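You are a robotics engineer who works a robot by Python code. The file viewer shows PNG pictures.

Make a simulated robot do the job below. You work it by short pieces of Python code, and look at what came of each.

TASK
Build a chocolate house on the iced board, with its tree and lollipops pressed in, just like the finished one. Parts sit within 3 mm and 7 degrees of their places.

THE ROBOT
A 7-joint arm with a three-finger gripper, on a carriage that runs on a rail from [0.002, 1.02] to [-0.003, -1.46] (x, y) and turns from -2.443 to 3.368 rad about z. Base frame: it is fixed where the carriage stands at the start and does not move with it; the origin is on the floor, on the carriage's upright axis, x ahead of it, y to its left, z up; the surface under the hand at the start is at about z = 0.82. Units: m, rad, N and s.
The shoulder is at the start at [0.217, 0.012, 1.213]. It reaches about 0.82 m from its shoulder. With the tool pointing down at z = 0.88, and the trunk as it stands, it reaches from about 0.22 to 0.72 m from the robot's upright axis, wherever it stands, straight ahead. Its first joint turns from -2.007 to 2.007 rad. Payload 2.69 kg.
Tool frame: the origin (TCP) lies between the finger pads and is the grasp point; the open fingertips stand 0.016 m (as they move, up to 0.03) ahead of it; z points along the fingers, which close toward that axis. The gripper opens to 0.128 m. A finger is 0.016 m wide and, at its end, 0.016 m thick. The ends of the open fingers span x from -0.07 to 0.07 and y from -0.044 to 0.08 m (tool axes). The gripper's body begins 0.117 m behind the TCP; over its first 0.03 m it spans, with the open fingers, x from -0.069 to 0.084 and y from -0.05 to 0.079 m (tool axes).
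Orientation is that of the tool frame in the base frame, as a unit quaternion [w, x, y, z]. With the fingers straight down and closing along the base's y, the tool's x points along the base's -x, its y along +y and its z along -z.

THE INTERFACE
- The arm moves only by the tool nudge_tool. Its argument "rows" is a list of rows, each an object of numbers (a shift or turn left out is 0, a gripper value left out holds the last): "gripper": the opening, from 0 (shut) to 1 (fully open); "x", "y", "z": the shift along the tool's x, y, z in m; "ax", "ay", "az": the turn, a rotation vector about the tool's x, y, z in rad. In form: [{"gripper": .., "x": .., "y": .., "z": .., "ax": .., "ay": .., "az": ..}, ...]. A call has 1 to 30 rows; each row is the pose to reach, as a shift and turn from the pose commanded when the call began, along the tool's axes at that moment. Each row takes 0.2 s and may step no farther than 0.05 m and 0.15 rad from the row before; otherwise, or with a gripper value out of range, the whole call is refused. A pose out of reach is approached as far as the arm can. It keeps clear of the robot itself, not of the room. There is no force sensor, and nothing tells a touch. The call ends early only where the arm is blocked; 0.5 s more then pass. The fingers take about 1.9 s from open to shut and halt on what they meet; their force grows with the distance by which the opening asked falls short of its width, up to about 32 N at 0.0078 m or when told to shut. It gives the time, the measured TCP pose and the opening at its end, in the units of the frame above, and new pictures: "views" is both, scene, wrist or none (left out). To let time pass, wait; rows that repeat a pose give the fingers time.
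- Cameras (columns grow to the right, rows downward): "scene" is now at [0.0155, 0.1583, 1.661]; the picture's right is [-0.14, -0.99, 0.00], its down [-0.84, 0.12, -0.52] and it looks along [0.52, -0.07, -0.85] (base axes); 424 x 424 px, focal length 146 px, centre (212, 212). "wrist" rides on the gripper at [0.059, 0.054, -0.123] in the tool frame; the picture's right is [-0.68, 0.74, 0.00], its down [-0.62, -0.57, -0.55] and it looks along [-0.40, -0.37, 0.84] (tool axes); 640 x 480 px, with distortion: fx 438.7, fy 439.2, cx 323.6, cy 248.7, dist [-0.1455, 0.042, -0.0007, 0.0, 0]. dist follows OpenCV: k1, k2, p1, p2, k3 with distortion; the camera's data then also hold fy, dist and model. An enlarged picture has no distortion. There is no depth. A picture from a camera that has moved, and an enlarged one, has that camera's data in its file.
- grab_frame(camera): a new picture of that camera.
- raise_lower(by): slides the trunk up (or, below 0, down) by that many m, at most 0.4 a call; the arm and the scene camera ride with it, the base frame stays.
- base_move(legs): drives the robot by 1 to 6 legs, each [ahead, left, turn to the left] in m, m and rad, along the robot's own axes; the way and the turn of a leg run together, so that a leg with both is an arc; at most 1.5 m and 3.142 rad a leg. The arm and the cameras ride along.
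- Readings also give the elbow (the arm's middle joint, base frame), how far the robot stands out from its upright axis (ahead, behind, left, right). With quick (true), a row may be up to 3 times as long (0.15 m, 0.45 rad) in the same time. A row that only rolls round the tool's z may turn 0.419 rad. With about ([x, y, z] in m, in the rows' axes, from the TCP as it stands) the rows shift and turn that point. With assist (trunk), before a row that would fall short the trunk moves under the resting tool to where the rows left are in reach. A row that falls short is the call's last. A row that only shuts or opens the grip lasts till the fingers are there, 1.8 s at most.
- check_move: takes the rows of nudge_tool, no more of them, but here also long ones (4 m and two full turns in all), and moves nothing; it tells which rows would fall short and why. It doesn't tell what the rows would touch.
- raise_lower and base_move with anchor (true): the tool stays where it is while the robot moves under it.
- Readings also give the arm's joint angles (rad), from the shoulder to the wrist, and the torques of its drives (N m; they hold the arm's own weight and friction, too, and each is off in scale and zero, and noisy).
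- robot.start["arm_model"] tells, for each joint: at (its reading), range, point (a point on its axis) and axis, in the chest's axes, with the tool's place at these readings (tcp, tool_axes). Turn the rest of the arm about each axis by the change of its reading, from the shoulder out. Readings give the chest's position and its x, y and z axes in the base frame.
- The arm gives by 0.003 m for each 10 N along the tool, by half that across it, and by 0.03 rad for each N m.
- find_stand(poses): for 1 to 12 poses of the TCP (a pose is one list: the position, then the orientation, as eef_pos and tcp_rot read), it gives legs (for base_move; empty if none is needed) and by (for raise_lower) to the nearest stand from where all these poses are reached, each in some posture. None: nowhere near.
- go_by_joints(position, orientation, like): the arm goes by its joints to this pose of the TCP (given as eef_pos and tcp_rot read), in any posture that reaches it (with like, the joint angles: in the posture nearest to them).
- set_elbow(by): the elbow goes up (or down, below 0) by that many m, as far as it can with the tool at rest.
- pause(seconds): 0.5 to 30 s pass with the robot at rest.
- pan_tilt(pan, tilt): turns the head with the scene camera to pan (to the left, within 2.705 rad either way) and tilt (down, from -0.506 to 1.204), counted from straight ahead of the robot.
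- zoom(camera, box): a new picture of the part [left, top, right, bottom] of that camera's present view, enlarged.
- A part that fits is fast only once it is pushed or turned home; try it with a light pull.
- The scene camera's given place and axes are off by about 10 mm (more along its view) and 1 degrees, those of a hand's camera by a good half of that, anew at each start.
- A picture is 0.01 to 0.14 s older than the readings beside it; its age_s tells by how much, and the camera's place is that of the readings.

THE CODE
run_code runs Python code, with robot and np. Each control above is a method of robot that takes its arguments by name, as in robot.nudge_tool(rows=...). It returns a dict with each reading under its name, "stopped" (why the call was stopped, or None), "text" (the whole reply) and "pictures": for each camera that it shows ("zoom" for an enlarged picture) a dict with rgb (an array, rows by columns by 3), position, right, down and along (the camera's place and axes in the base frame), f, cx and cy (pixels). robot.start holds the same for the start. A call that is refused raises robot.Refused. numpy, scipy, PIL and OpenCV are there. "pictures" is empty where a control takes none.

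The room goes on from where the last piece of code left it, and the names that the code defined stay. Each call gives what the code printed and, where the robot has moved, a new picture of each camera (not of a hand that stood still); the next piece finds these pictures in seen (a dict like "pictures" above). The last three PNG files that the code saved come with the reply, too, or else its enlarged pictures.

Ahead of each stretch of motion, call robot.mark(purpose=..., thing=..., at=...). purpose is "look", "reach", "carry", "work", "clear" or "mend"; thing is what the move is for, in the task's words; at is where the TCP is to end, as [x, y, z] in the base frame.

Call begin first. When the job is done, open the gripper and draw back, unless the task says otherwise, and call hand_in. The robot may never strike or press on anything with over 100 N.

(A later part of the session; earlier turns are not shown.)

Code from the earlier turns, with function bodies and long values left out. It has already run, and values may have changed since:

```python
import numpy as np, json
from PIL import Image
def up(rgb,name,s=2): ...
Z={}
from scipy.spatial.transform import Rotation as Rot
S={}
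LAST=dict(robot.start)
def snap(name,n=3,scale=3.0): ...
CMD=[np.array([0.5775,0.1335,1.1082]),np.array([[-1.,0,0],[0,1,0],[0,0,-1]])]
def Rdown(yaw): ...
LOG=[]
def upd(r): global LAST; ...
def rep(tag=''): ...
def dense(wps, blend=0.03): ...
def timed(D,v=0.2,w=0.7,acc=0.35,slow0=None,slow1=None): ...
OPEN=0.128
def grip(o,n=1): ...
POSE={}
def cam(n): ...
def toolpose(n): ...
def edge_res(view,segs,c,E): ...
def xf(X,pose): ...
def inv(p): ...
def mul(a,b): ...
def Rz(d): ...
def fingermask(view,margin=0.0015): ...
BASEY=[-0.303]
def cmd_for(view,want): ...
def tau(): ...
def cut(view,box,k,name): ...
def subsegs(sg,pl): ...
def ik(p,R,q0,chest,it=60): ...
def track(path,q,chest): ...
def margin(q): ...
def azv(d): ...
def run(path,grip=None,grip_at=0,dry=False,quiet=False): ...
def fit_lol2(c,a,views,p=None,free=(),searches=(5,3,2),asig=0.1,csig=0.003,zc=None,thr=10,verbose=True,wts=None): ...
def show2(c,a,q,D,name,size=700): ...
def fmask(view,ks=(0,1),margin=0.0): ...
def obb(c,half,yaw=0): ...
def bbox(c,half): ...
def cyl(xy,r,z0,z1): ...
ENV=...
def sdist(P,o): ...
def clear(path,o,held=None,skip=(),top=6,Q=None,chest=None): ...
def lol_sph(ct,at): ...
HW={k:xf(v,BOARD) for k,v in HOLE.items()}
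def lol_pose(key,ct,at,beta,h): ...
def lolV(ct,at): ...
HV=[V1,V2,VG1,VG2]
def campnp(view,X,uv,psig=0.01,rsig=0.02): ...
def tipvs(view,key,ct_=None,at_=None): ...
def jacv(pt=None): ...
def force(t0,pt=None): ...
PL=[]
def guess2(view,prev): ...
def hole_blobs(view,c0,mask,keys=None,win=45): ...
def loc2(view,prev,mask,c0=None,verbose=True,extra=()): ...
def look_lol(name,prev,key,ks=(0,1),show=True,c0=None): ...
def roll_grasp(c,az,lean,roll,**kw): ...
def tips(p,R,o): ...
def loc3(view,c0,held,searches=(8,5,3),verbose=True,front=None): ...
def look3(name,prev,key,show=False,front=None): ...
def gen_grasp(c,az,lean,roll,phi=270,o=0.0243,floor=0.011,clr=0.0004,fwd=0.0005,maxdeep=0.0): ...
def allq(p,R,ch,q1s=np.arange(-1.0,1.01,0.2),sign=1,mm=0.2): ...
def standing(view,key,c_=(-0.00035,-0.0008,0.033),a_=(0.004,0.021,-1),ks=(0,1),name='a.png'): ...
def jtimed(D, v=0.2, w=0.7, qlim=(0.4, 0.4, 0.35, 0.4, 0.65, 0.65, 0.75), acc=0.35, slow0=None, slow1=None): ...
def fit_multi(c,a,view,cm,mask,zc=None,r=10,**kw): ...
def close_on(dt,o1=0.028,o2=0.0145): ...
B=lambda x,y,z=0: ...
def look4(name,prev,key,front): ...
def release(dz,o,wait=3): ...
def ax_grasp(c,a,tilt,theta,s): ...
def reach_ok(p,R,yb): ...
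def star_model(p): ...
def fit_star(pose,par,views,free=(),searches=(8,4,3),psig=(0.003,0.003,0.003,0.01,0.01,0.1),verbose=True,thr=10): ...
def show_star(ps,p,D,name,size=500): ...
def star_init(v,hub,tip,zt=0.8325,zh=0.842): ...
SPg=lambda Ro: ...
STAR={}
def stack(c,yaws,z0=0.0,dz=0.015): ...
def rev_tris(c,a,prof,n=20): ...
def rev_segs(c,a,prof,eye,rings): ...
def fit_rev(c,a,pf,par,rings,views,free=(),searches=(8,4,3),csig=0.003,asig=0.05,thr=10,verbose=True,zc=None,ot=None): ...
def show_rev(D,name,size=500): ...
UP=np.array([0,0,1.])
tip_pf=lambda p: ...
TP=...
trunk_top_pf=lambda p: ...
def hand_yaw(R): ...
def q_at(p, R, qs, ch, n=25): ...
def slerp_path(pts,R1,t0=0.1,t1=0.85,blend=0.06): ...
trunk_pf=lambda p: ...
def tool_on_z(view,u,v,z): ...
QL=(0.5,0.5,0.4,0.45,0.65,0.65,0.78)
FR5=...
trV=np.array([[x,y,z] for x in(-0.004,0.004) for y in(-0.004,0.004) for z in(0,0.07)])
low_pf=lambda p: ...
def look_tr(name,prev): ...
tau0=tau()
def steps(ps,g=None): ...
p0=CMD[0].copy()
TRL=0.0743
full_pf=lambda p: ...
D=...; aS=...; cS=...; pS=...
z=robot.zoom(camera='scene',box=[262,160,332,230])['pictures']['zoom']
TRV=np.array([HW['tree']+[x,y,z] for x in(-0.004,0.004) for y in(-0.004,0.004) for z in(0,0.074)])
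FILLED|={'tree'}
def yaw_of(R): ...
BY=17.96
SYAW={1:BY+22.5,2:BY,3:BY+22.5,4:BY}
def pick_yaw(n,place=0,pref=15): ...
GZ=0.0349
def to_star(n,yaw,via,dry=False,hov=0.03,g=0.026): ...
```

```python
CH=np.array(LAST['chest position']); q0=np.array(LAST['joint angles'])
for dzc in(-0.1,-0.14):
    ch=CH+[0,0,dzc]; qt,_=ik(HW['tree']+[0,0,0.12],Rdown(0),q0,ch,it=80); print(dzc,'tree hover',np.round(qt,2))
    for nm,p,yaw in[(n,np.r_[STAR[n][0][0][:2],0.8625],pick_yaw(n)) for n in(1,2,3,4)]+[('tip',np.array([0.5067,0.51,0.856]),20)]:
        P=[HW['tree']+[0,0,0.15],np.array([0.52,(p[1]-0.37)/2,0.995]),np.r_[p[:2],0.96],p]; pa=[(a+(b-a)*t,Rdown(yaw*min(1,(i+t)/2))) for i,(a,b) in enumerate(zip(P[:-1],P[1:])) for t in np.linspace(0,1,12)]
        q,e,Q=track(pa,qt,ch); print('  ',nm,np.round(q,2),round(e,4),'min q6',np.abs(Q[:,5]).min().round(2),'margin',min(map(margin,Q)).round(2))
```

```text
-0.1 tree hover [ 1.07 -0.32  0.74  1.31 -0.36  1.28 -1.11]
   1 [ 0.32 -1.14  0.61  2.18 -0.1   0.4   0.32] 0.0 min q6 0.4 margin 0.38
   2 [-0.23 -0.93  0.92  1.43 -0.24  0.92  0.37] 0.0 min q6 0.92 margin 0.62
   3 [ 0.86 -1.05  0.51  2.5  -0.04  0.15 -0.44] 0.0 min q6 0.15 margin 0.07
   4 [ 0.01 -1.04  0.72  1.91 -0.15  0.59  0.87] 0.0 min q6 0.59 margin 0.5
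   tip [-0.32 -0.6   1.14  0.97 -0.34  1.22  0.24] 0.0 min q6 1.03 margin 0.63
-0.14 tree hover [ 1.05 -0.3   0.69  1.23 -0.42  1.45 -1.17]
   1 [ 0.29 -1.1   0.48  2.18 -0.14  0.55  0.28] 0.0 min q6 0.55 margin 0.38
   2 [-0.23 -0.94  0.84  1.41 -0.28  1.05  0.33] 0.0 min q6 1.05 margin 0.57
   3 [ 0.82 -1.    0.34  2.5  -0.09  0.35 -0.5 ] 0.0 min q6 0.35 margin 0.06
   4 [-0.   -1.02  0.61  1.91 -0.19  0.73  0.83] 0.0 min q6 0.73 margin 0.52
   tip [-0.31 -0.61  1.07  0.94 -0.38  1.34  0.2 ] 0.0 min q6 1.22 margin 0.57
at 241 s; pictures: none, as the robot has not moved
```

```python
n=1; yaw=pick_yaw(1); p0=CMD[0].copy(); ph=np.r_[STAR[n][0][0][:2],0.8275+GZ+0.033+0.12]
D=slerp_path([(*np.r_[p0[:2],1.0],0.04),(0.50,-0.07,1.012,0.2),ph],Rdown(yaw),t0=0.12,t1=0.9)
path=jtimed(D,v=0.235,w=0.72,qlim=QL,acc=0.45,slow0=(0.02,0.07)); run(path,dry=True); qe,e,Q=track(path,q0,CH); clear(path,0.03,Q=Q,chest=CH,top=4)
robot.mark(purpose='reach',thing='largest tree star',at=[round(float(x),4) for x in np.r_[ph[:2],0.8275+GZ]])
run(path,grip=0.025,grip_at=7)
e0=np.array(LAST['eef_pos']); r=robot.raise_lower(by=-0.12); upd(r); CMD[0]=CMD[0]+[0,0,-0.12]; rep('lower'); print(np.array(LAST['eef_pos'])-e0)
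snap('s92'); cut('s92',(0,0,2160,1620),0.5,'b.png')
ps,_,D=fit_star(STAR[1][0],STAR[1][1],{'s92':(cam('s92'),fingermask('s92',0.0008))},searches=(25,14,8,4,3),psig=(0.003,0.003,0.002,0.005,0.005,0.03)); show_star(ps,STAR[1][1],D,'a.png',600)
```

```text
20 rows; every row is in reach | my ik err 0.0 end q [ 0.3  -1.11  0.45  2.17 -0.16  0.61  0.26] min|q6| 0.56 margin 0.33 max step [0.09 0.06 0.08 0.09 0.02 0.07 0.11]
  clear: hand-trunk 10 (row 0, z1), hand-orange 43 (row 0, z22), hand-board 46 (row 0, z22), hand-blue 49 (row 0, z22)
run t 245.6 eef [0.4173 0.2397 1.0168] eef-cmd mm [-0.7 -0.1  1.4] rot deg [-0.09 -0.13 -0.06] open 0.0253 stopped None
   q [0.328, -1.14, 0.442, 2.159, -0.164, 0.625, 0.265] tau [0.93, 0.2, -9.89, -3.42, 0.1, -0.08, -0.09] base [0.0025, 0.0691, 0.003] chest [-0.0001, 0.0676, 1.2341]
lower t 247.7 eef [0.4195 0.2375 0.8985] eef-cmd mm [ 1.5 -2.3  3.1] rot deg [ 0.13 -0.09  0.05] open 0.0253 stopped None
   q [0.328, -1.134, 0.44, 2.161, -0.161, 0.625, 0.258] tau [0.68, 0.01, -9.41, -3.79, 0.05, -0.09, 0.01] base [0.0025, 0.0691, 0.003] chest [-0.0009, 0.0669, 1.1137]
[ 0.0022 -0.0022 -0.1183]
n 259 med 0.19 pos [418.28 237.67 828.17] ypr [153.09  -0.22  -0.04] sd [0.05 0.04 0.13]
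at 248 s; pictures: scene, wrist, b.png, a.png
```

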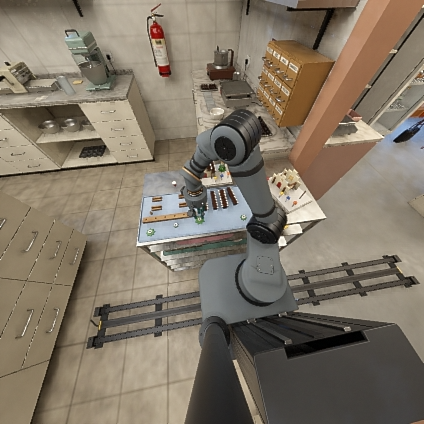

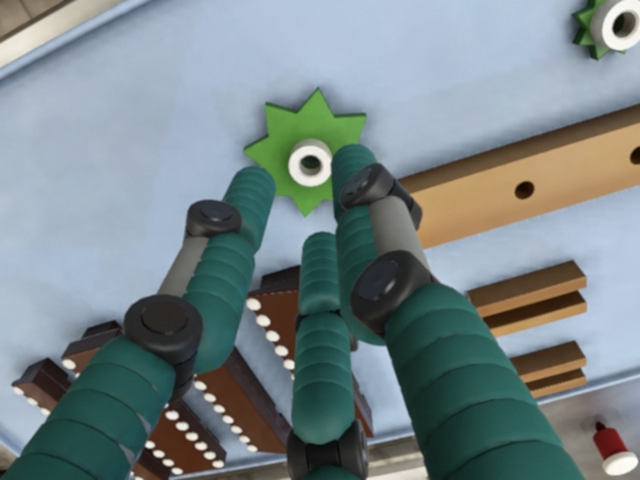

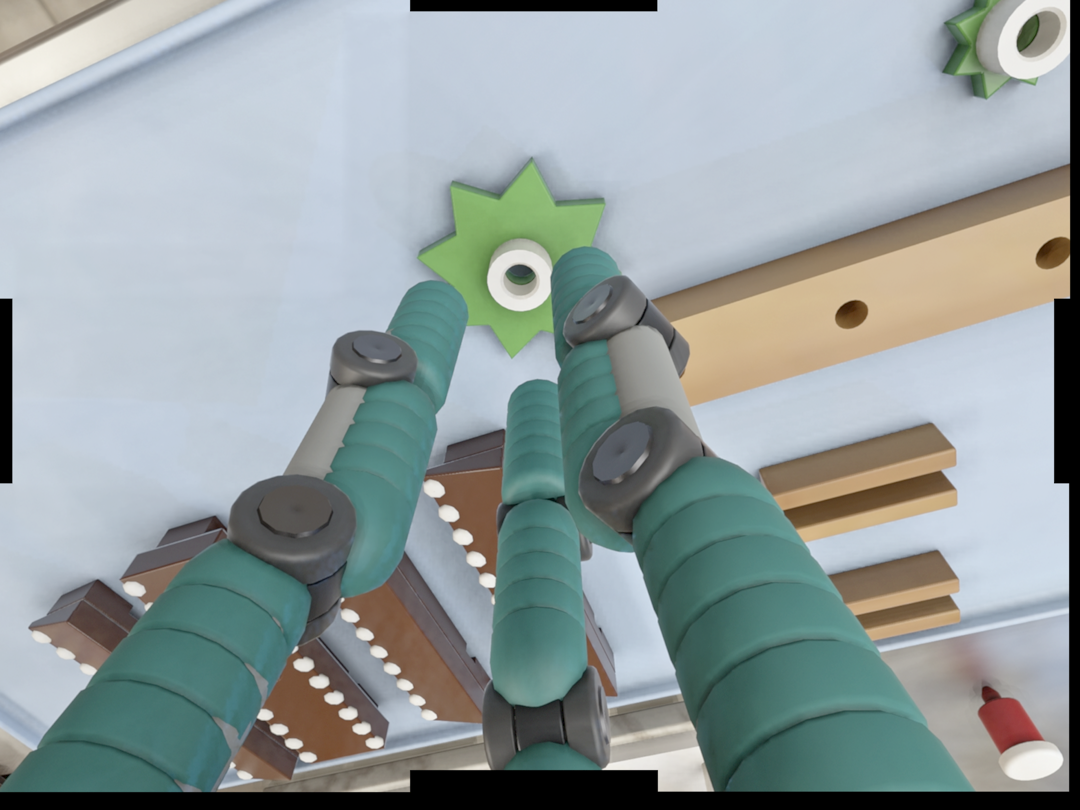

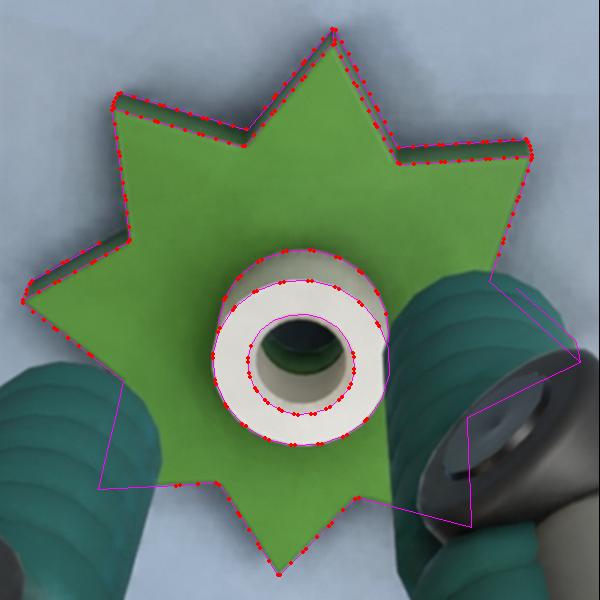

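```python
import inspect, time
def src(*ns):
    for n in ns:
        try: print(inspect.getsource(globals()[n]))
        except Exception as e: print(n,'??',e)
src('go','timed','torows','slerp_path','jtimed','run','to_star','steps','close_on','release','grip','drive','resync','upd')
```

```text
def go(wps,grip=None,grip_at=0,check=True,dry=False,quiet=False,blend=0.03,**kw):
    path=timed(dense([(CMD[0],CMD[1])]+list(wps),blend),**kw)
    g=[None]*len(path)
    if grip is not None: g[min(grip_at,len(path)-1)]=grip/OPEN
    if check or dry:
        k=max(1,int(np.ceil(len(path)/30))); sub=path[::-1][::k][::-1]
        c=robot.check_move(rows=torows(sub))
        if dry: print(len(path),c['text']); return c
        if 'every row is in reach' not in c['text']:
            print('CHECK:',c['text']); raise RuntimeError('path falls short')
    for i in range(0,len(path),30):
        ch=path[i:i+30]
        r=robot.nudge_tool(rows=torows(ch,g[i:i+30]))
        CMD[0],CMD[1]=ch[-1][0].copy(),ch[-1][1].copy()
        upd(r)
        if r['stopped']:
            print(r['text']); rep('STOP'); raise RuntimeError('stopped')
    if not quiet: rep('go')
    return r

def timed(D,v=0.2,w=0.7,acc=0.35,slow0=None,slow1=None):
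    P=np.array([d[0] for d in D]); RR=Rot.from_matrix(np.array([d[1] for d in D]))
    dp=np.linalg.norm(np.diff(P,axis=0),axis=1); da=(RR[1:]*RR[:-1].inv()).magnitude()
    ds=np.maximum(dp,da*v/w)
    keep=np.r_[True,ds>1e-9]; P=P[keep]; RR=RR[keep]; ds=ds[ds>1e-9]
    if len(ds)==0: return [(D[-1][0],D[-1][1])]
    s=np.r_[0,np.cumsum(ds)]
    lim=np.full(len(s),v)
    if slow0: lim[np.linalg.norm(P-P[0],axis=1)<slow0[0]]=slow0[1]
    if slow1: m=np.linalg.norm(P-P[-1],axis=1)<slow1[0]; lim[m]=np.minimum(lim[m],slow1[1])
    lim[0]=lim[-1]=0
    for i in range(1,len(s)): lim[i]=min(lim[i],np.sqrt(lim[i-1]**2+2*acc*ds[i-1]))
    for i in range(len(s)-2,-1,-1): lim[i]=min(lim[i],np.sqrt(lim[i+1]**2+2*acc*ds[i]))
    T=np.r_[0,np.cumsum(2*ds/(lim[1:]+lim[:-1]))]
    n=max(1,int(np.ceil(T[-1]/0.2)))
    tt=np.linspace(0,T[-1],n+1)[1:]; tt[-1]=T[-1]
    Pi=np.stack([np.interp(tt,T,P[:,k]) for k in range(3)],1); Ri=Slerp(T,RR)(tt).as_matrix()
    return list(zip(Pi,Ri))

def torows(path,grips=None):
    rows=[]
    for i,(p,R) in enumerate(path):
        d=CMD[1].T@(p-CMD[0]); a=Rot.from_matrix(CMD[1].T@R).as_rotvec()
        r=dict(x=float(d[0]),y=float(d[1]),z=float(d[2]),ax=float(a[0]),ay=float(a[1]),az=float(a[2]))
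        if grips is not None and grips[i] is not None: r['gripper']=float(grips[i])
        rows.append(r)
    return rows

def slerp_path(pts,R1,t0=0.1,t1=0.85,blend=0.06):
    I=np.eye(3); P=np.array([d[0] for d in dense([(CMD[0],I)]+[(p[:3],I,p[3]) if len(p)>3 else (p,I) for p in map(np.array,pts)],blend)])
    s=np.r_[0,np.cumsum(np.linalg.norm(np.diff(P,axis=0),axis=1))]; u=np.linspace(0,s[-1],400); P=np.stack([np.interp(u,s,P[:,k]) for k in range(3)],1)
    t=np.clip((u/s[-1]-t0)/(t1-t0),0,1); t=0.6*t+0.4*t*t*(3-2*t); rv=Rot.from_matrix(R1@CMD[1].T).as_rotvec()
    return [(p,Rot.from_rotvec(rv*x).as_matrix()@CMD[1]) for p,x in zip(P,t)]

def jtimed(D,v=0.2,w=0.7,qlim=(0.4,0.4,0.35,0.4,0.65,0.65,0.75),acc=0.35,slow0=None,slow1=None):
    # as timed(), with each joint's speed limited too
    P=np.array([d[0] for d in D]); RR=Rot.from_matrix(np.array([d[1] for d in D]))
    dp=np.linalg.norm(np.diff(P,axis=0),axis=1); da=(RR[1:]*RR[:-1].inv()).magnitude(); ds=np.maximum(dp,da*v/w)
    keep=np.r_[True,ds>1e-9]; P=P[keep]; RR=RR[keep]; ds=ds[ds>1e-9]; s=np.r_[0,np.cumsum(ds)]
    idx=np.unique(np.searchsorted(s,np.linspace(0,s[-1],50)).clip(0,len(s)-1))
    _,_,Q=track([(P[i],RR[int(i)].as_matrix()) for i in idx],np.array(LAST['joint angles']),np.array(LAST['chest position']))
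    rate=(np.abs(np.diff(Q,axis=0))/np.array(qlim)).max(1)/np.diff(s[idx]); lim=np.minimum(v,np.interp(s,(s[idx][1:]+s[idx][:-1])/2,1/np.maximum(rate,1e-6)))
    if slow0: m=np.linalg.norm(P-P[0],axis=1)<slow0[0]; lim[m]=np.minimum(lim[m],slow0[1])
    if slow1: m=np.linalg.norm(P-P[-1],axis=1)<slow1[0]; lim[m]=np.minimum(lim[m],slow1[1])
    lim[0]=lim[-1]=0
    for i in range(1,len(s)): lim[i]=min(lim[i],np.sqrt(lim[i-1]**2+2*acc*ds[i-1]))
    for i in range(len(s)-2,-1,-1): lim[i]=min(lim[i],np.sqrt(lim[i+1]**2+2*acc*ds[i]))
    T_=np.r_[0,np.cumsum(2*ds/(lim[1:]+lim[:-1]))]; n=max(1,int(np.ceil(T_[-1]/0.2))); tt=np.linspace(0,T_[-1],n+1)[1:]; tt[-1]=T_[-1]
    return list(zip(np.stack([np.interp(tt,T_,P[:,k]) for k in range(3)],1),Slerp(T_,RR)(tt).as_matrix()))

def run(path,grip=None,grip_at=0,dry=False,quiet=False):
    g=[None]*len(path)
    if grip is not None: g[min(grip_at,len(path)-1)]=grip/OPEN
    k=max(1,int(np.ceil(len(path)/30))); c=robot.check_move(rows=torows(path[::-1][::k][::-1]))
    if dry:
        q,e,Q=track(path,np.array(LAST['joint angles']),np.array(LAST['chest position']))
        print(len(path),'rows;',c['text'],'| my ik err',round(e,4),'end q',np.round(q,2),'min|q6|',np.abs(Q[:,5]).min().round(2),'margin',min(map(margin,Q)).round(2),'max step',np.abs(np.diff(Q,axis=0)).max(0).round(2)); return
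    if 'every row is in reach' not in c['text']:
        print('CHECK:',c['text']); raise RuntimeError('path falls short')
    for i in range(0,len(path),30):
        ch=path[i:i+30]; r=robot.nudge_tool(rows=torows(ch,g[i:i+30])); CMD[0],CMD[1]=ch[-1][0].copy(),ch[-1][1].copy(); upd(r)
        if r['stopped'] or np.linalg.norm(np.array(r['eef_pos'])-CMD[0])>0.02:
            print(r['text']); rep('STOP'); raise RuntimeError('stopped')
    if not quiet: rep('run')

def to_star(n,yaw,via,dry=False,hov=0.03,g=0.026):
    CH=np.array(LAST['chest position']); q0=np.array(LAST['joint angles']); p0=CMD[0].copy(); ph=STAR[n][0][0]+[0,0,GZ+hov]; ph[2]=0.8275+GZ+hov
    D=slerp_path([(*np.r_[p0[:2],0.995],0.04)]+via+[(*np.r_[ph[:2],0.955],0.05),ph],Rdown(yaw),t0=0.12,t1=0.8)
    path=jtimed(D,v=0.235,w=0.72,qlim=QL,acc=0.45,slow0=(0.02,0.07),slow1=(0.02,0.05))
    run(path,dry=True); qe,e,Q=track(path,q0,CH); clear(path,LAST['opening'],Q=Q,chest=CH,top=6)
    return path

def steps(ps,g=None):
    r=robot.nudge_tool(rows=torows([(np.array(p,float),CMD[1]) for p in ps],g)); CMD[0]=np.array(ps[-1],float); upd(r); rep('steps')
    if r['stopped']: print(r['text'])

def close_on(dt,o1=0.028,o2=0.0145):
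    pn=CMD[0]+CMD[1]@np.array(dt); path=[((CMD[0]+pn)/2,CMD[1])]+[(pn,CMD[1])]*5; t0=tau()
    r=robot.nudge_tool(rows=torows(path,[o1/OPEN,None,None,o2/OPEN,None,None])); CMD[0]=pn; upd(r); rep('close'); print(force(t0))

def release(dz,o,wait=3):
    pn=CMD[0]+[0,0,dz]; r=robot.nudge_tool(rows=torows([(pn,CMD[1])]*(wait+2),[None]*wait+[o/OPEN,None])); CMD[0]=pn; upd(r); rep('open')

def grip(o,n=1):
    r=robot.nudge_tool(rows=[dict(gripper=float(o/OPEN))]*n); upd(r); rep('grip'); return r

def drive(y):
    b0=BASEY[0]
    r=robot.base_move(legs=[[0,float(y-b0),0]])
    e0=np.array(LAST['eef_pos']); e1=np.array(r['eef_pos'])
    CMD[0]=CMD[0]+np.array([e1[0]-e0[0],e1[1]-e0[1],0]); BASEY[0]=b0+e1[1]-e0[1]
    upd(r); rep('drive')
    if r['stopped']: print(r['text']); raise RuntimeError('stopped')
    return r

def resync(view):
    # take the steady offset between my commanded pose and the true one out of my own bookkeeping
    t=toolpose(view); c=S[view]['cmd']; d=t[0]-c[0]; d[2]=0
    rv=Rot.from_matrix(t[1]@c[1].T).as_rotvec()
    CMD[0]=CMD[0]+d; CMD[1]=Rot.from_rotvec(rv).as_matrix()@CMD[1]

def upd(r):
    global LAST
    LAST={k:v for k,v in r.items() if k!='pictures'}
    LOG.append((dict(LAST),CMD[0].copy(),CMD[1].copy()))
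at 248 s; pictures: none, as the robot has not moved
```

```python
print(STAR[1][1]*1e3, GZ, TP, QL, OPEN, BASEY, list(ENV.keys()))
print('ps',ps[0],yaw_of(ps[1]))
t=toolpose('s92'); print(t[0],Rot.from_matrix(t[1]@Rdown(22.5).T).as_rotvec(degrees=True), CMD[0])
Image.fromarray(S['s92']['rgb']).resize((1440,1080)).save('a.png')
print(list(S.keys())[-15:], list(Z.keys()))
print(FILLED, len(HV), len(PL))
print(LAST)
```

```text
[30.  20.4  6.   9.  15.   5.5] 0.0349 [0.0084 0.0089 0.0261 0.002 ] (0.5, 0.5, 0.4, 0.45, 0.65, 0.65, 0.78) 0.128 [np.float64(0.07169999999999999)] ['table', 'tray', 'board', 'walls', 'gab1', 'gab2', 'fin', 'rack', 'tip', 'chim', 'st1', 'st2', 'st3', 'st4', 'B1', 'B2', 'B3', 'B4', 'R', 'rimy', 'orange', 'orange_s', 'cleat0', 'cleat1', 'cleat2', 'cleat3', 'blue', 'blue_s', 'rimx', 'rim-y', 'yellow', 'yellow_s', 'red', 'red_s', 'trunk', 'st1h', 'st2h', 'st3h', 'st4h']
ps [0.4183 0.2377 0.8282] 153.09299705012253
[0.4193 0.238  0.898 ] [ 0.1485 -0.1413 -0.0058] [0.418  0.2398 0.8954]
['s78', 's79', 's80', 's81', 's82', 's83', 's84', 's85', 's86', 's87', 's88', 's89', 's90', 's91', 's92'] ['house', 'board', 'left', 'whouse', 'wtree', 'wboard', 'a', 'b', 'c', 's1hand', 's1board', 's1left', 't', 's1_c', 's10_c', 's18_c', 's19_c', 's2_c', 's3_c', 's5_c', 's11_c', 's0_c', 'sc33', 's34_c', 's35_c', 's36_c', 'sc77', 'sc86']
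{'blue', 'yellow', 'tree', 'orange', 'red'} 4 5
{'stopped': None, 'text': 'clock: 247.7\neef_pos: [0.4195, 0.2375, 0.8985]\ntcp_rot: [0.001, -0.196, 0.981, 0.001]\nopening: 0.0253\njoint angles: [0.328, -1.134, 0.44, 2.161, -0.161, 0.625, 0.258]\njoint torques: [0.68, 0.01, -9.41, -3.79, 0.05, -0.09, 0.01]\nelbow: [0.3132, 0.1294, 1.3586]\ntrunk travel left (down, up): [-0.731, 0.259]\nrobot x, y, heading: [0.0025, 0.0691, 0.003]\nstands out: [0.485, 0.219, 1.163, 1.738]\nchest position: [-0.0009, 0.0669, 1.1137]\nchest axes: [[1.0, 0.0029, 0.0001], [-0.0029, 1.0, 0.0001], [-0.0001, -0.0001, 1.0]]\nhead pan, tilt: [-0.138, 1.021]', 'clock': 247.7, 'eef_pos': [0.4195, 0.2375, 0.8985], 'tcp_rot': [0.001, -0.196, 0.981, 0.001], 'opening': 0.0253, 'joint angles': [0.328, -1.134, 0.44, 2.161, -0.161, 0.625, 0.258], 'joint torques': [0.68, 0.01, -9.41, -3.79, 0.05, -0.09, 0.01], 'elbow': [0.3132, 0.1294, 1.3586], 'trunk travel left (down, up)': [-0.731, 0.259], 'robot x, y, heading': [0.0025, 0.0691, 0.003], 'stands out': [0.485, 0.219, 1.163, 1.738], 'chest position': [-0.0009, 0.0669, 1.1137], 'chest axes': [[1.0, 0.0029, 0.0001], [-0.0029, 1.0, 0.0001], [-0.0001, -0.0001, 1.0]], 'head pan, tilt': [-0.138, 1.021]}
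at 248 s; pictures: a.png
```

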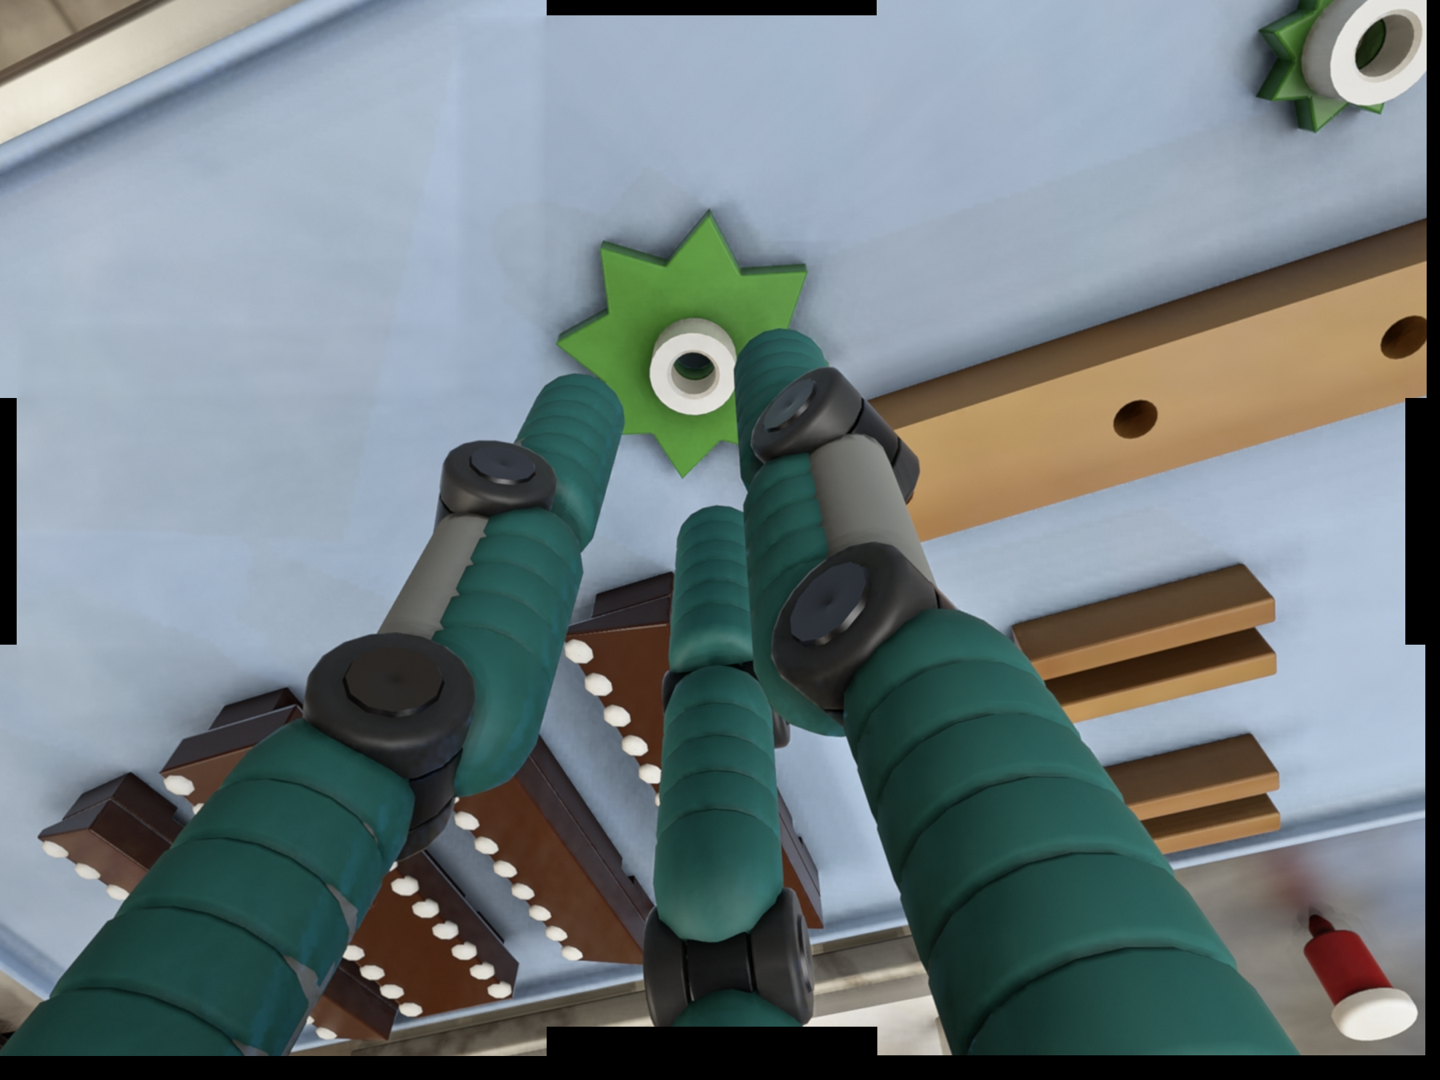

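```python
want=(ps[0]+[0,0,GZ+0.0002],Rdown(22.5)); c=cmd_for('s92',want); print(c[0],CMD[0])
robot.mark(purpose='reach',thing='largest tree star',at=[float(x) for x in want[0]])
ST1=ps
t0=tau()
path=timed(dense([(CMD[0],CMD[1]),c],0.03),v=0.06,slow1=(0.006,0.015)); path+= [path[-1]]
run(path); print(force(t0))
snap('s93'); m=fingermask('s93')
ps,p,D=fit_star(ST1,STAR[1][1],{'s93':(cam('s93'),m)},searches=(14,8,4,3))
show_star(ps,p,D,'a.png',800)
h=mul(inv(toolpose('s93')),ps); print('star in tool',np.round(h[0]*1e3,2), toolpose('s93')[0])
```

```text
[0.417  0.2395 0.8606] [0.418  0.2398 0.8954]
run t 249.2 eef [0.4186 0.2387 0.8625] eef-cmd mm [ 1.6 -0.8  1.9] rot deg [ 0.15 -0.14  0.05] open 0.0253 stopped None
   q [0.34, -1.154, 0.546, 2.18, -0.122, 0.478, 0.302] tau [0.34, 0.26, -10.33, -3.3, 0.04, -0.08, -0.05] base [0.0025, 0.0691, 0.003] chest [-0.0008, 0.067, 1.1136]
[ 0.5  1.  -3.4]
n 186 med 0.32 pos [418.69 238.05 827.82] ypr [153.18  -0.14   0.11] sd [0.06 0.06 0.14] 
star in tool [-0.12 -0.33 34.19] [0.4184 0.2383 0.862 ]
at 249 s; pictures: scene, wrist, a.png
```

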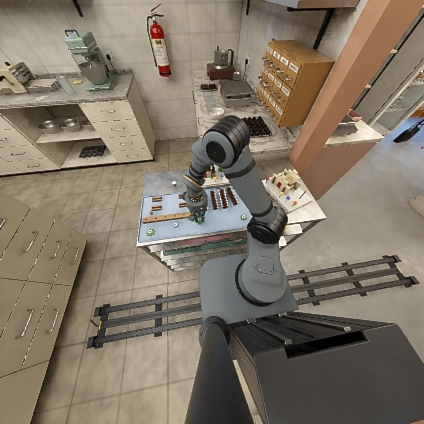

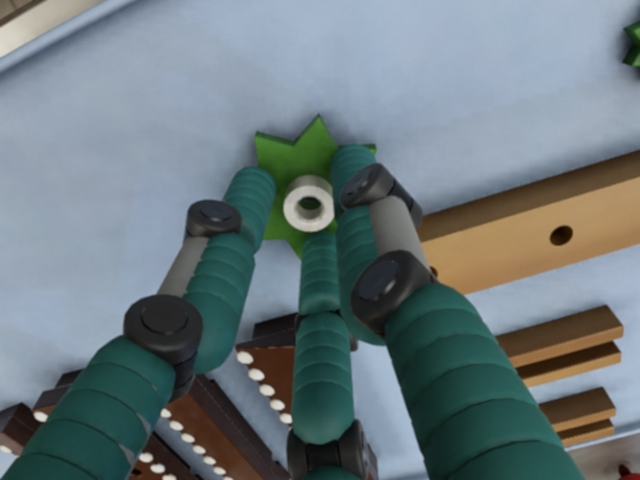

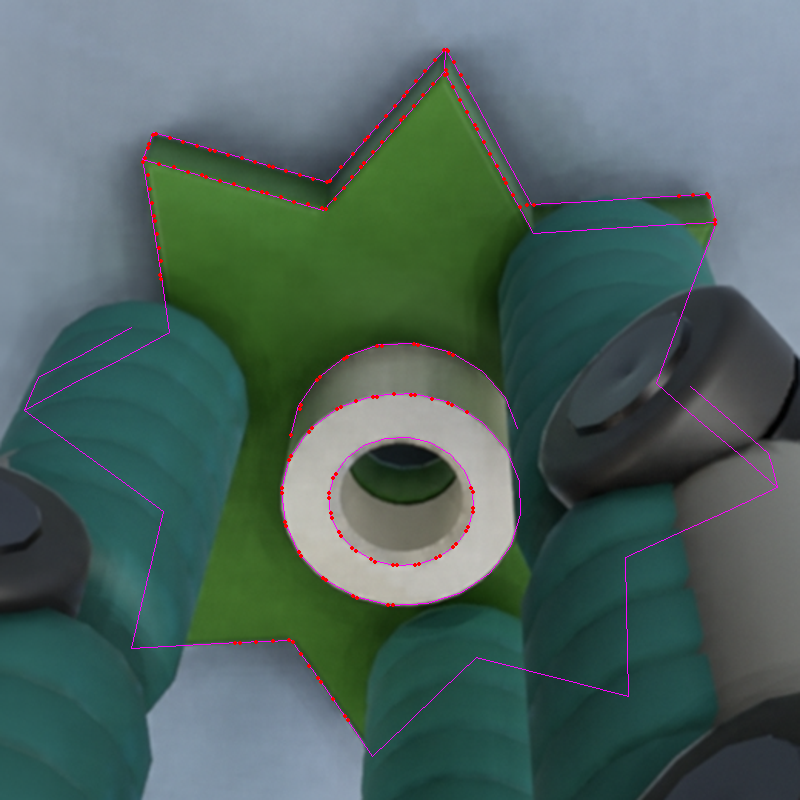

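```python
t0=tau(); grip(0.012); print(force(t0))
snap('s94'); m=fingermask('s94')
ps,p,D=fit_star(ps,STAR[1][1],{'s94':(cam('s94'),m)},searches=(8,4,3),psig=(0.003,0.003,0.003,0.03,0.03,0.1))
show_star(ps,p,D,'a.png',800)
h=mul(inv(toolpose('s94')),ps); print('star in tool',np.round(h[0]*1e3,2), toolpose('s94')[0])
```

```text
grip t 250.3 eef [0.4185 0.2391 0.8628] eef-cmd mm [ 1.5 -0.4  2.2] rot deg [ 0.28  0.35 -0.07] open 0.0174 stopped None
   q [0.34, -1.148, 0.55, 2.173, -0.106, 0.49, 0.278] tau [0.44, 0.33, -10.28, -3.24, -0.02, 0.0, -0.03] base [0.0025, 0.0691, 0.003] chest [-0.0009, 0.067, 1.1136]
[-0.   0.4 -0.1]
n 127 med 0.96 pos [419.83 239.12 829.17] ypr [155.97   7.18  -2.36] sd [0.09 0.12 0.33] 
star in tool [-2.16 -0.43 33.36] [0.4179 0.2386 0.8625]
at 250 s; pictures: scene, wrist, a.png
```

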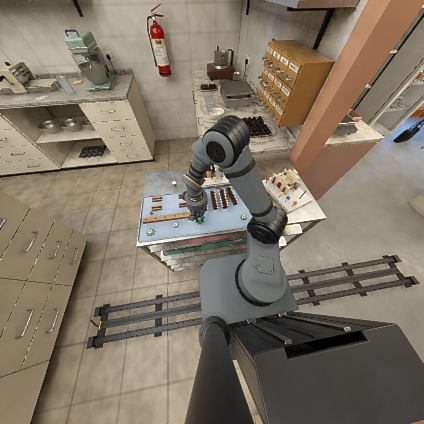

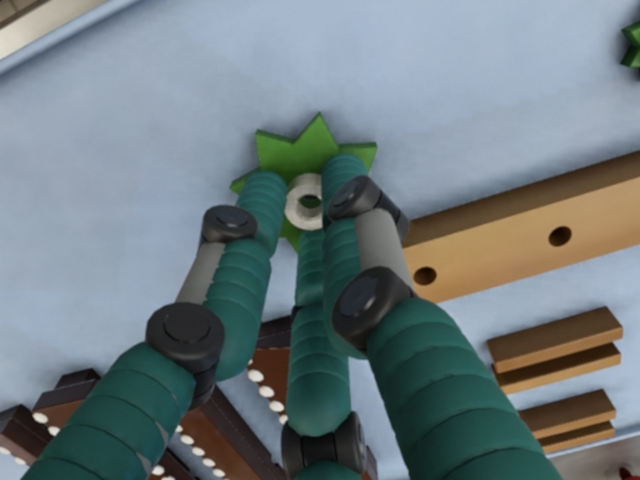

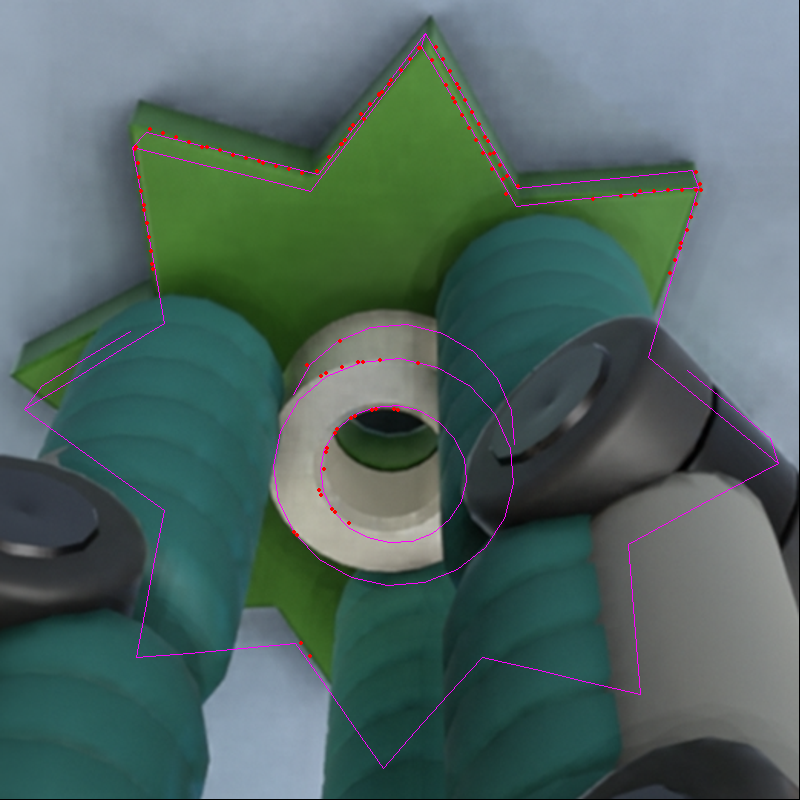

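```python
def star_in_hand(view,n,h0,zs=(0.0335,0.0345,0.0355),rs=0.02,show=True):
    m=fingermask(view); t=toolpose(view); best=None
    for z in zs:
        for dx,dy in [(0,0),(0.0006,0),(-0.0006,0),(0,0.0006),(0,-0.0006)]:
            p0=mul(t,(np.array([dx,dy,z]),h0[1]))
            ps,p,D=fit_star(p0,STAR[n][1],{view:(cam(view),m)},searches=(10,5,3),psig=(0.001,0.001,0.002,rs,rs,0.05),verbose=False)
            sg=xf(star_model(p)[0],ps); r=edge_res(view,subsegs(sg,D[0][2]),D[0][1],D[0][3]); sc=(np.abs(r)<0.8).sum()
            if best is None or sc>best[0]: best=(sc,ps,p,D,len(r),np.median(np.abs(r)))
    sc,ps,p,D,nn,md=best; h=mul(inv(t),ps); a=h[1][:,2]
    print('inl',sc,'of',nn,'med',round(md,2),'in tool',np.round(h[0]*1e3,2),'axis tilt deg',np.round(np.degrees(a[:2]),2),'world',np.round(ps[0]*1e3,2),'yaw',round(yaw_of(ps[1]),2))
    if show: show_star(ps,p,D,'a.png',700)
    return h
h0=(np.zeros(3),Rdown(22.5).T@Rz(153.18))
H1=star_in_hand('s94',1,h0)
```

```text
inl 147 of 188 med 0.39 in tool [ 0.14  0.3  34.13] axis tilt deg [0.27 0.14] world [417.41 238.92 828.42] yaw 153.0
at 250 s; pictures: a.png
```

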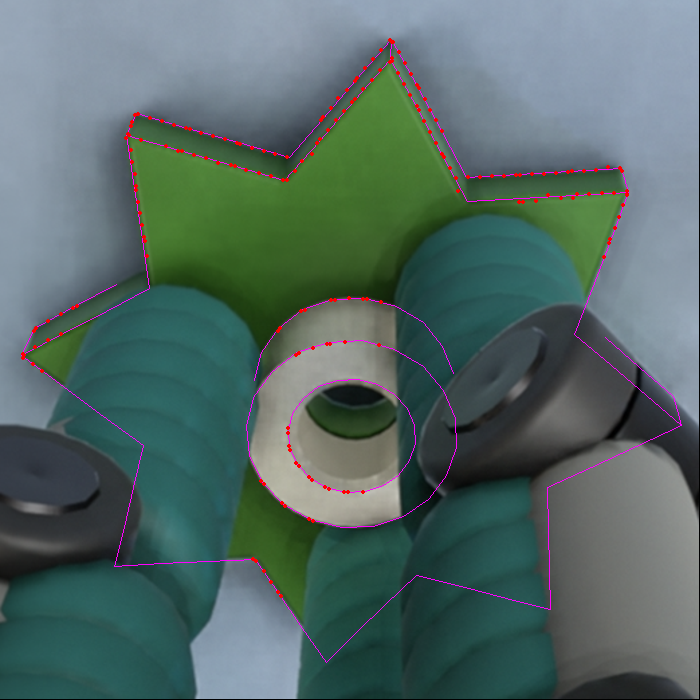

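```python
TREE=HW['tree']+[0.0001,0.0004,0]; TOPZ=0.9205
print(ENV['trunk'], [(k,np.round(v,4)) for k,v in HW.items()])
def star_sph(n,h):
    Ro=STAR[n][1][0]; A=np.radians(np.arange(8)*45); P=np.r_[np.stack([(Ro-0.003)*np.cos(A),(Ro-0.003)*np.sin(A),0*A+0.003],1)]
    return np.c_[xf(P,h),np.full(8,0.003)]
def place_yaw(n,h,pref=0):
    y=yaw_of(Rdown(0)@h[1]); return (SYAW[n]-y-pref+22.5)%45-22.5+pref
def to_tree(n,h,via=[],hov=0.006,skip=()):
    CH=np.array(LAST['chest position']); q0=np.array(LAST['joint angles']); p0=CMD[0].copy(); yw=place_yaw(n,h); print('hand yaw',round(yw,2))
    R=Rdown(yw); ph=np.r_[TREE[:2],TOPZ+hov]-R@h[0]
    D=slerp_path([(*np.r_[p0[:2],0.965],0.05)]+via+[(*np.r_[ph[:2],1.0],0.03),ph],R,t0=0.12,t1=0.8)
    path=jtimed(D,v=0.22,w=0.72,qlim=QL,acc=0.4,slow0=(0.02,0.05),slow1=(0.015,0.04)); path+=[path[-1]]
    run(path,dry=True); qe,e,Q=track(path,q0,CH); clear(path,LAST['opening'],held=star_sph(n,h),Q=Q,chest=CH,top=8,skip=(f'st{n}',f'st{n}h')+tuple(skip))
    dn_=[(ph-[0,0,z],R) for z in np.linspace(0,TOPZ+hov-0.8468-0.015*(n-1),12)]
    qe2,e,Q=track(dn_,qe,CH); print('down: err',e,np.round(qe2,2)); clear(dn_,LAST['opening'],held=star_sph(n,h),Q=Q,chest=CH,top=8,skip=(f'st{n}',f'st{n}h'))
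    return path
path=to_tree(1,H1)
print(np.round(np.array([p for p,R in path])*1e3).astype(int).tolist())
```

```text
('c', array([ 0.4595, -0.3719,  0.8832]), array([0.004 , 0.0373]), None) [('yellow', array([ 0.4882, -0.2547,  0.8468])), ('red', array([ 0.612 , -0.2147,  0.8468])), ('tree', array([ 0.4595, -0.3719,  0.8468])), ('blue', array([ 0.4508, -0.2796,  0.8468])), ('orange', array([ 0.4134, -0.3044,  0.8468]))]
hand yaw -0.09
27 rows; every row is in reach | my ik err 0.0 end q [ 1.09 -0.36  0.73  1.26 -0.38  1.35 -1.12] min|q6| 0.51 margin 0.34 max step [0.09 0.06 0.08 0.09 0.03 0.12 0.1 ]
  clear: held-rack 0 (row 0, z31), held-tray 5 (row 0, z31), hand-rack 9 (row 0, z21), held-table 10 (row 0, z31), hand-tray 11 (row 0, z21), hand-trunk 15 (row 25, z21), hand-table 15 (row 0, z21), held-trunk 21 (row 25, z31)
down: err 9.287629862533438e-08 [ 1.12 -0.39  0.86  1.37 -0.29  1.07 -1.02]
  clear: held-board -0 (row 11, z31), hand-trunk 4 (row 3, z21), hand-board 5 (row 11, z21), held-trunk 20 (row 2, z31), held-table 24 (row 11, z31), hand-table 29 (row 11, z21), held-orange 39 (row 6, z31), hand-orange 40 (row 11, z-14)
[[417, 240, 867], [417, 240, 877], [417, 240, 892], [417, 239, 919], [417, 232, 946], [419, 204, 966], [422, 161, 970], [426, 117, 972], [429, 74, 974], [432, 31, 977], [435, -12, 979], [438, -55, 982], [441, -99, 984], [444, -142, 987], [446, -180, 989], [449, -213, 991], [451, -242, 993], [452, -268, 994], [454, -291, 995], [456, -313, 997], [457, -332, 998], [458, -351, 998], [460, -370, 988], [460, -372, 974], [460, -372, 966], [460, -372, 961], [460, -372, 961]]
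at 250 s; pictures: scene, wrist
```

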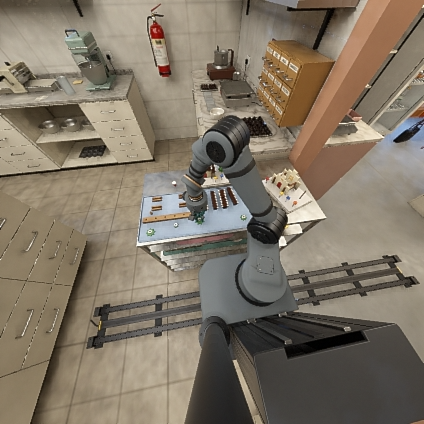

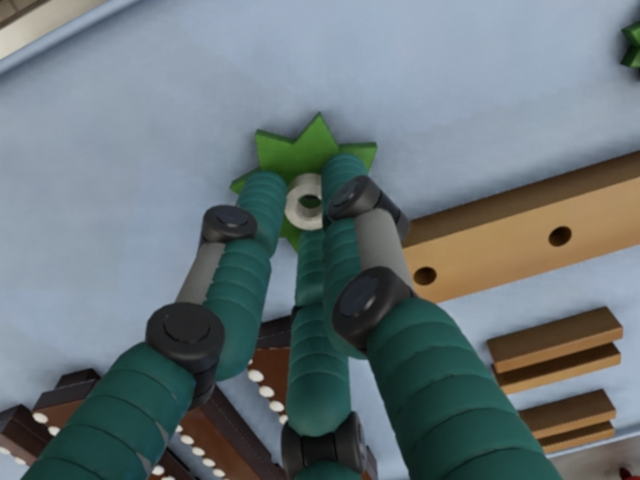

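```python
for L,p_,R_ in LOG[-22:]:
    print(L['clock'],L['eef_pos'],np.round((np.array(L['eef_pos'])-p_)*1e3,1),L['opening'],np.round(L['joint angles'],2))
for v in ['s87','s88','s89','s90','s91']:
    if v in POSE:
        t=toolpose(v); print(v,np.round(t[0],4),np.round((t[0]-S[v]['cmd'][0])*1e3,2),np.round((t[0]-S[v]['eef'])*1e3,2))
```

```text
205.2 [0.4645, 0.2887, 0.8771] [-0.7 -0.5  0.7] 0.0237 [-0.21 -0.73  0.97  2.05 -1.18  0.45 -2.02]
210.8 [0.5955, -0.1718, 0.964] [ 0.5 -1.8 -1. ] 0.0237 [ 0.64 -0.56  0.82  1.8  -1.06  0.64 -0.44]
213.7 [0.611, -0.2023, 0.9159] [ 0.7 -0.8  0.2] 0.0237 [ 0.63 -0.5   1.05  1.52 -0.99  0.74  0.28]
215.1 [0.6101, -0.2022, 0.9024] [ 0.1 -0.4 -0.5] 0.0237 [ 0.63 -0.5   1.09  1.5  -1.    0.73  0.3 ]
216.0 [0.6122, -0.2031, 0.8998] [ 2.2 -1.3  3.6] 0.0237 [ 0.63 -0.5   1.1   1.5  -1.    0.72  0.31]
216.7 [0.6122, -0.2031, 0.8998] [ 2.2 -1.3  5.8] 0.0237 [ 0.63 -0.5   1.1   1.49 -1.01  0.72  0.31]
217.8 [0.6123, -0.2032, 0.8998] [ 2.3 -1.4 -0.5] 0.0237 [ 0.63 -0.5   1.1   1.5  -1.01  0.72  0.31]
218.9 [0.6087, -0.202, 0.9003] [-1.3 -0.2  1.2] 0.0363 [ 0.64 -0.5   1.1   1.5  -1.01  0.72  0.32]
224.1 [0.4612, 0.4792, 0.9553] [ 0.5 -0.6  0.6] 0.0263 [-0.21 -0.78  0.97  1.34 -0.26  0.97  0.65]
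225.6 [0.4587, 0.4774, 0.9011] [-0.4 -1.2  0.3] 0.0175 [-0.2  -0.79  1.09  1.34 -0.22  0.83  0.69]
227.7 [0.4585, 0.4783, 0.9021] [-0.2 -1.7  1.3] 0.0076 [-0.21 -0.79  1.09  1.33 -0.22  0.83  0.69]
233.9 [0.4607, -0.3714, 0.9336] [ 1.2  0.5 -0.2] 0.0076 [ 1.09 -0.35  1.    1.39 -0.24  0.88 -0.96]
235.2 [0.4603, -0.3704, 0.921] [ 1.5 -0.4 -0.3] 0.0076 [ 1.1  -0.35  1.03  1.4  -0.21  0.83 -0.97]
236.3 [0.4584, -0.3711, 0.9182] [-0.4 -0.5  1.2] 0.0076 [ 1.1  -0.35  1.04  1.39 -0.2   0.83 -0.97]
237.2 [0.4592, -0.3714, 0.9147] [ 0.3 -0.8  1.7] 0.0076 [ 1.1  -0.35  1.05  1.39 -0.2   0.82 -0.96]
238.5 [0.4591, -0.3712, 0.9146] [ 0.2 -0.6  9.6] 0.0076 [ 1.1  -0.35  1.05  1.38 -0.2   0.82 -0.96]
239.8 [0.4593, -0.3714, 0.9147] [ 0.4 -0.8 -0.8] 0.0076 [ 1.1  -0.35  1.04  1.4  -0.2   0.82 -0.96]
241.1 [0.4595, -0.3718, 0.9151] [ 0.6 -1.2  0.8] 0.0306 [ 1.1  -0.35  1.04  1.39 -0.2   0.82 -0.96]
245.6 [0.4173, 0.2397, 1.0168] [-0.7 -0.1  1.4] 0.0253 [ 0.33 -1.14  0.44  2.16 -0.16  0.62  0.26]
247.7 [0.4195, 0.2375, 0.8985] [   1.5   -2.3 -116.9] 0.0253 [ 0.33 -1.13  0.44  2.16 -0.16  0.62  0.26]
249.2 [0.4186, 0.2387, 0.8625] [ 1.6 -0.8  1.9] 0.0253 [ 0.34 -1.15  0.55  2.18 -0.12  0.48  0.3 ]
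250.3 [0.4185, 0.2391, 0.8628] [ 1.5 -0.4  2.2] 0.0174 [ 0.34 -1.15  0.55  2.17 -0.11  0.49  0.28]
s87 [ 0.4592 -0.3714  0.9217] [ 0.35 -1.43  0.33] [-1.14 -1.05  0.67]
s88 [ 0.459  -0.372   0.9179] [ 0.16 -1.36  0.82] [ 0.57 -0.88 -0.33]
s89 [ 0.4591 -0.3714  0.9149] [ 0.19 -0.79  9.83] [-0.   -0.21  0.28]
s90 [ 0.4593 -0.3715  0.9149] [ 0.35 -0.93 -0.64] [-0.04 -0.14  0.21]
s91 [ 0.4595 -0.372   0.9153] [ 0.58 -1.39  0.98] [-0.   -0.2   0.23]
at 250 s; pictures: none, as the robot has not moved
```

```python
def to_tree(n,h,via=[],hov=0.006,skip=(),first=None,comp=(-0.0004,0.0008,0),dry=True):
    CH=np.array(LAST['chest position']); q0=np.array(LAST['joint angles']); p0=CMD[0].copy(); yw=place_yaw(n,h); print('hand yaw',round(yw,2))
    R=Rdown(yw); ph=np.r_[TREE[:2],TOPZ+hov]-R@h[0]+np.array(comp)
    up_=[(*np.r_[p0[:2]+(np.array(first) if first is not None else 0),0.97],0.05)]
    D=slerp_path(up_+via+[(*np.r_[ph[:2],0.995],0.03),ph],R,t0=0.12,t1=0.8)
    path=jtimed(D,v=0.22,w=0.72,qlim=QL,acc=0.4,slow0=(0.02,0.05),slow1=(0.015,0.04)); path+=[path[-1]]
    run(path,dry=True); qe,e,Q=track(path,q0,CH); clear(path,LAST['opening'],held=star_sph(n,h),Q=Q,chest=CH,top=8,skip=(f'st{n}',f'st{n}h')+tuple(skip))
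    return path
path=to_tree(1,H1,first=(-0.004,-0.014))
robot.mark(purpose='carry',thing='largest tree star',at=[float(TREE[0]),float(TREE[1]),0.881])
run(path)
snap('s95'); H1b=star_in_hand('s95',1,H1,zs=(0.0342,),show=False)
Image.fromarray(S['s95']['rgb']).resize((1440,1080)).save('a.png')
```

```text
hand yaw -0.09
27 rows; every row is in reach | my ik err 0.0 end q [ 1.1  -0.36  0.73  1.27 -0.38  1.35 -1.12] min|q6| 0.51 margin 0.33 max step [0.09 0.06 0.08 0.09 0.03 0.11 0.1 ]
  clear: held-rack 1 (row 0, z31), held-tray 5 (row 0, z31), hand-rack 10 (row 0, z21), held-table 10 (row 0, z31), hand-tray 11 (row 0, z21), hand-trunk 15 (row 25, z21), hand-table 15 (row 0, z21), held-trunk 21 (row 25, z31)
run t 255.8 eef [ 0.4607 -0.3719  0.9607] eef-cmd mm [ 1.4 -0.9  0.1] rot deg [ 0.23  0.11 -0.02] open 0.0174 stopped None
   q [1.084, -0.337, 0.737, 1.253, -0.386, 1.365, -1.131] tau [0.97, -0.05, -14.55, -5.41, 0.1, -0.02, 0.01] base [0.0025, 0.0691, 0.003] chest [-0.0007, 0.0668, 1.1142]
inl 180 of 198 med 0.29 in tool [ 0.15  0.26 34.16] axis tilt deg [0.38 0.25] world [ 460.56 -371.96  926.97] yaw 130.34
at 256 s; pictures: scene, wrist, a.png
```

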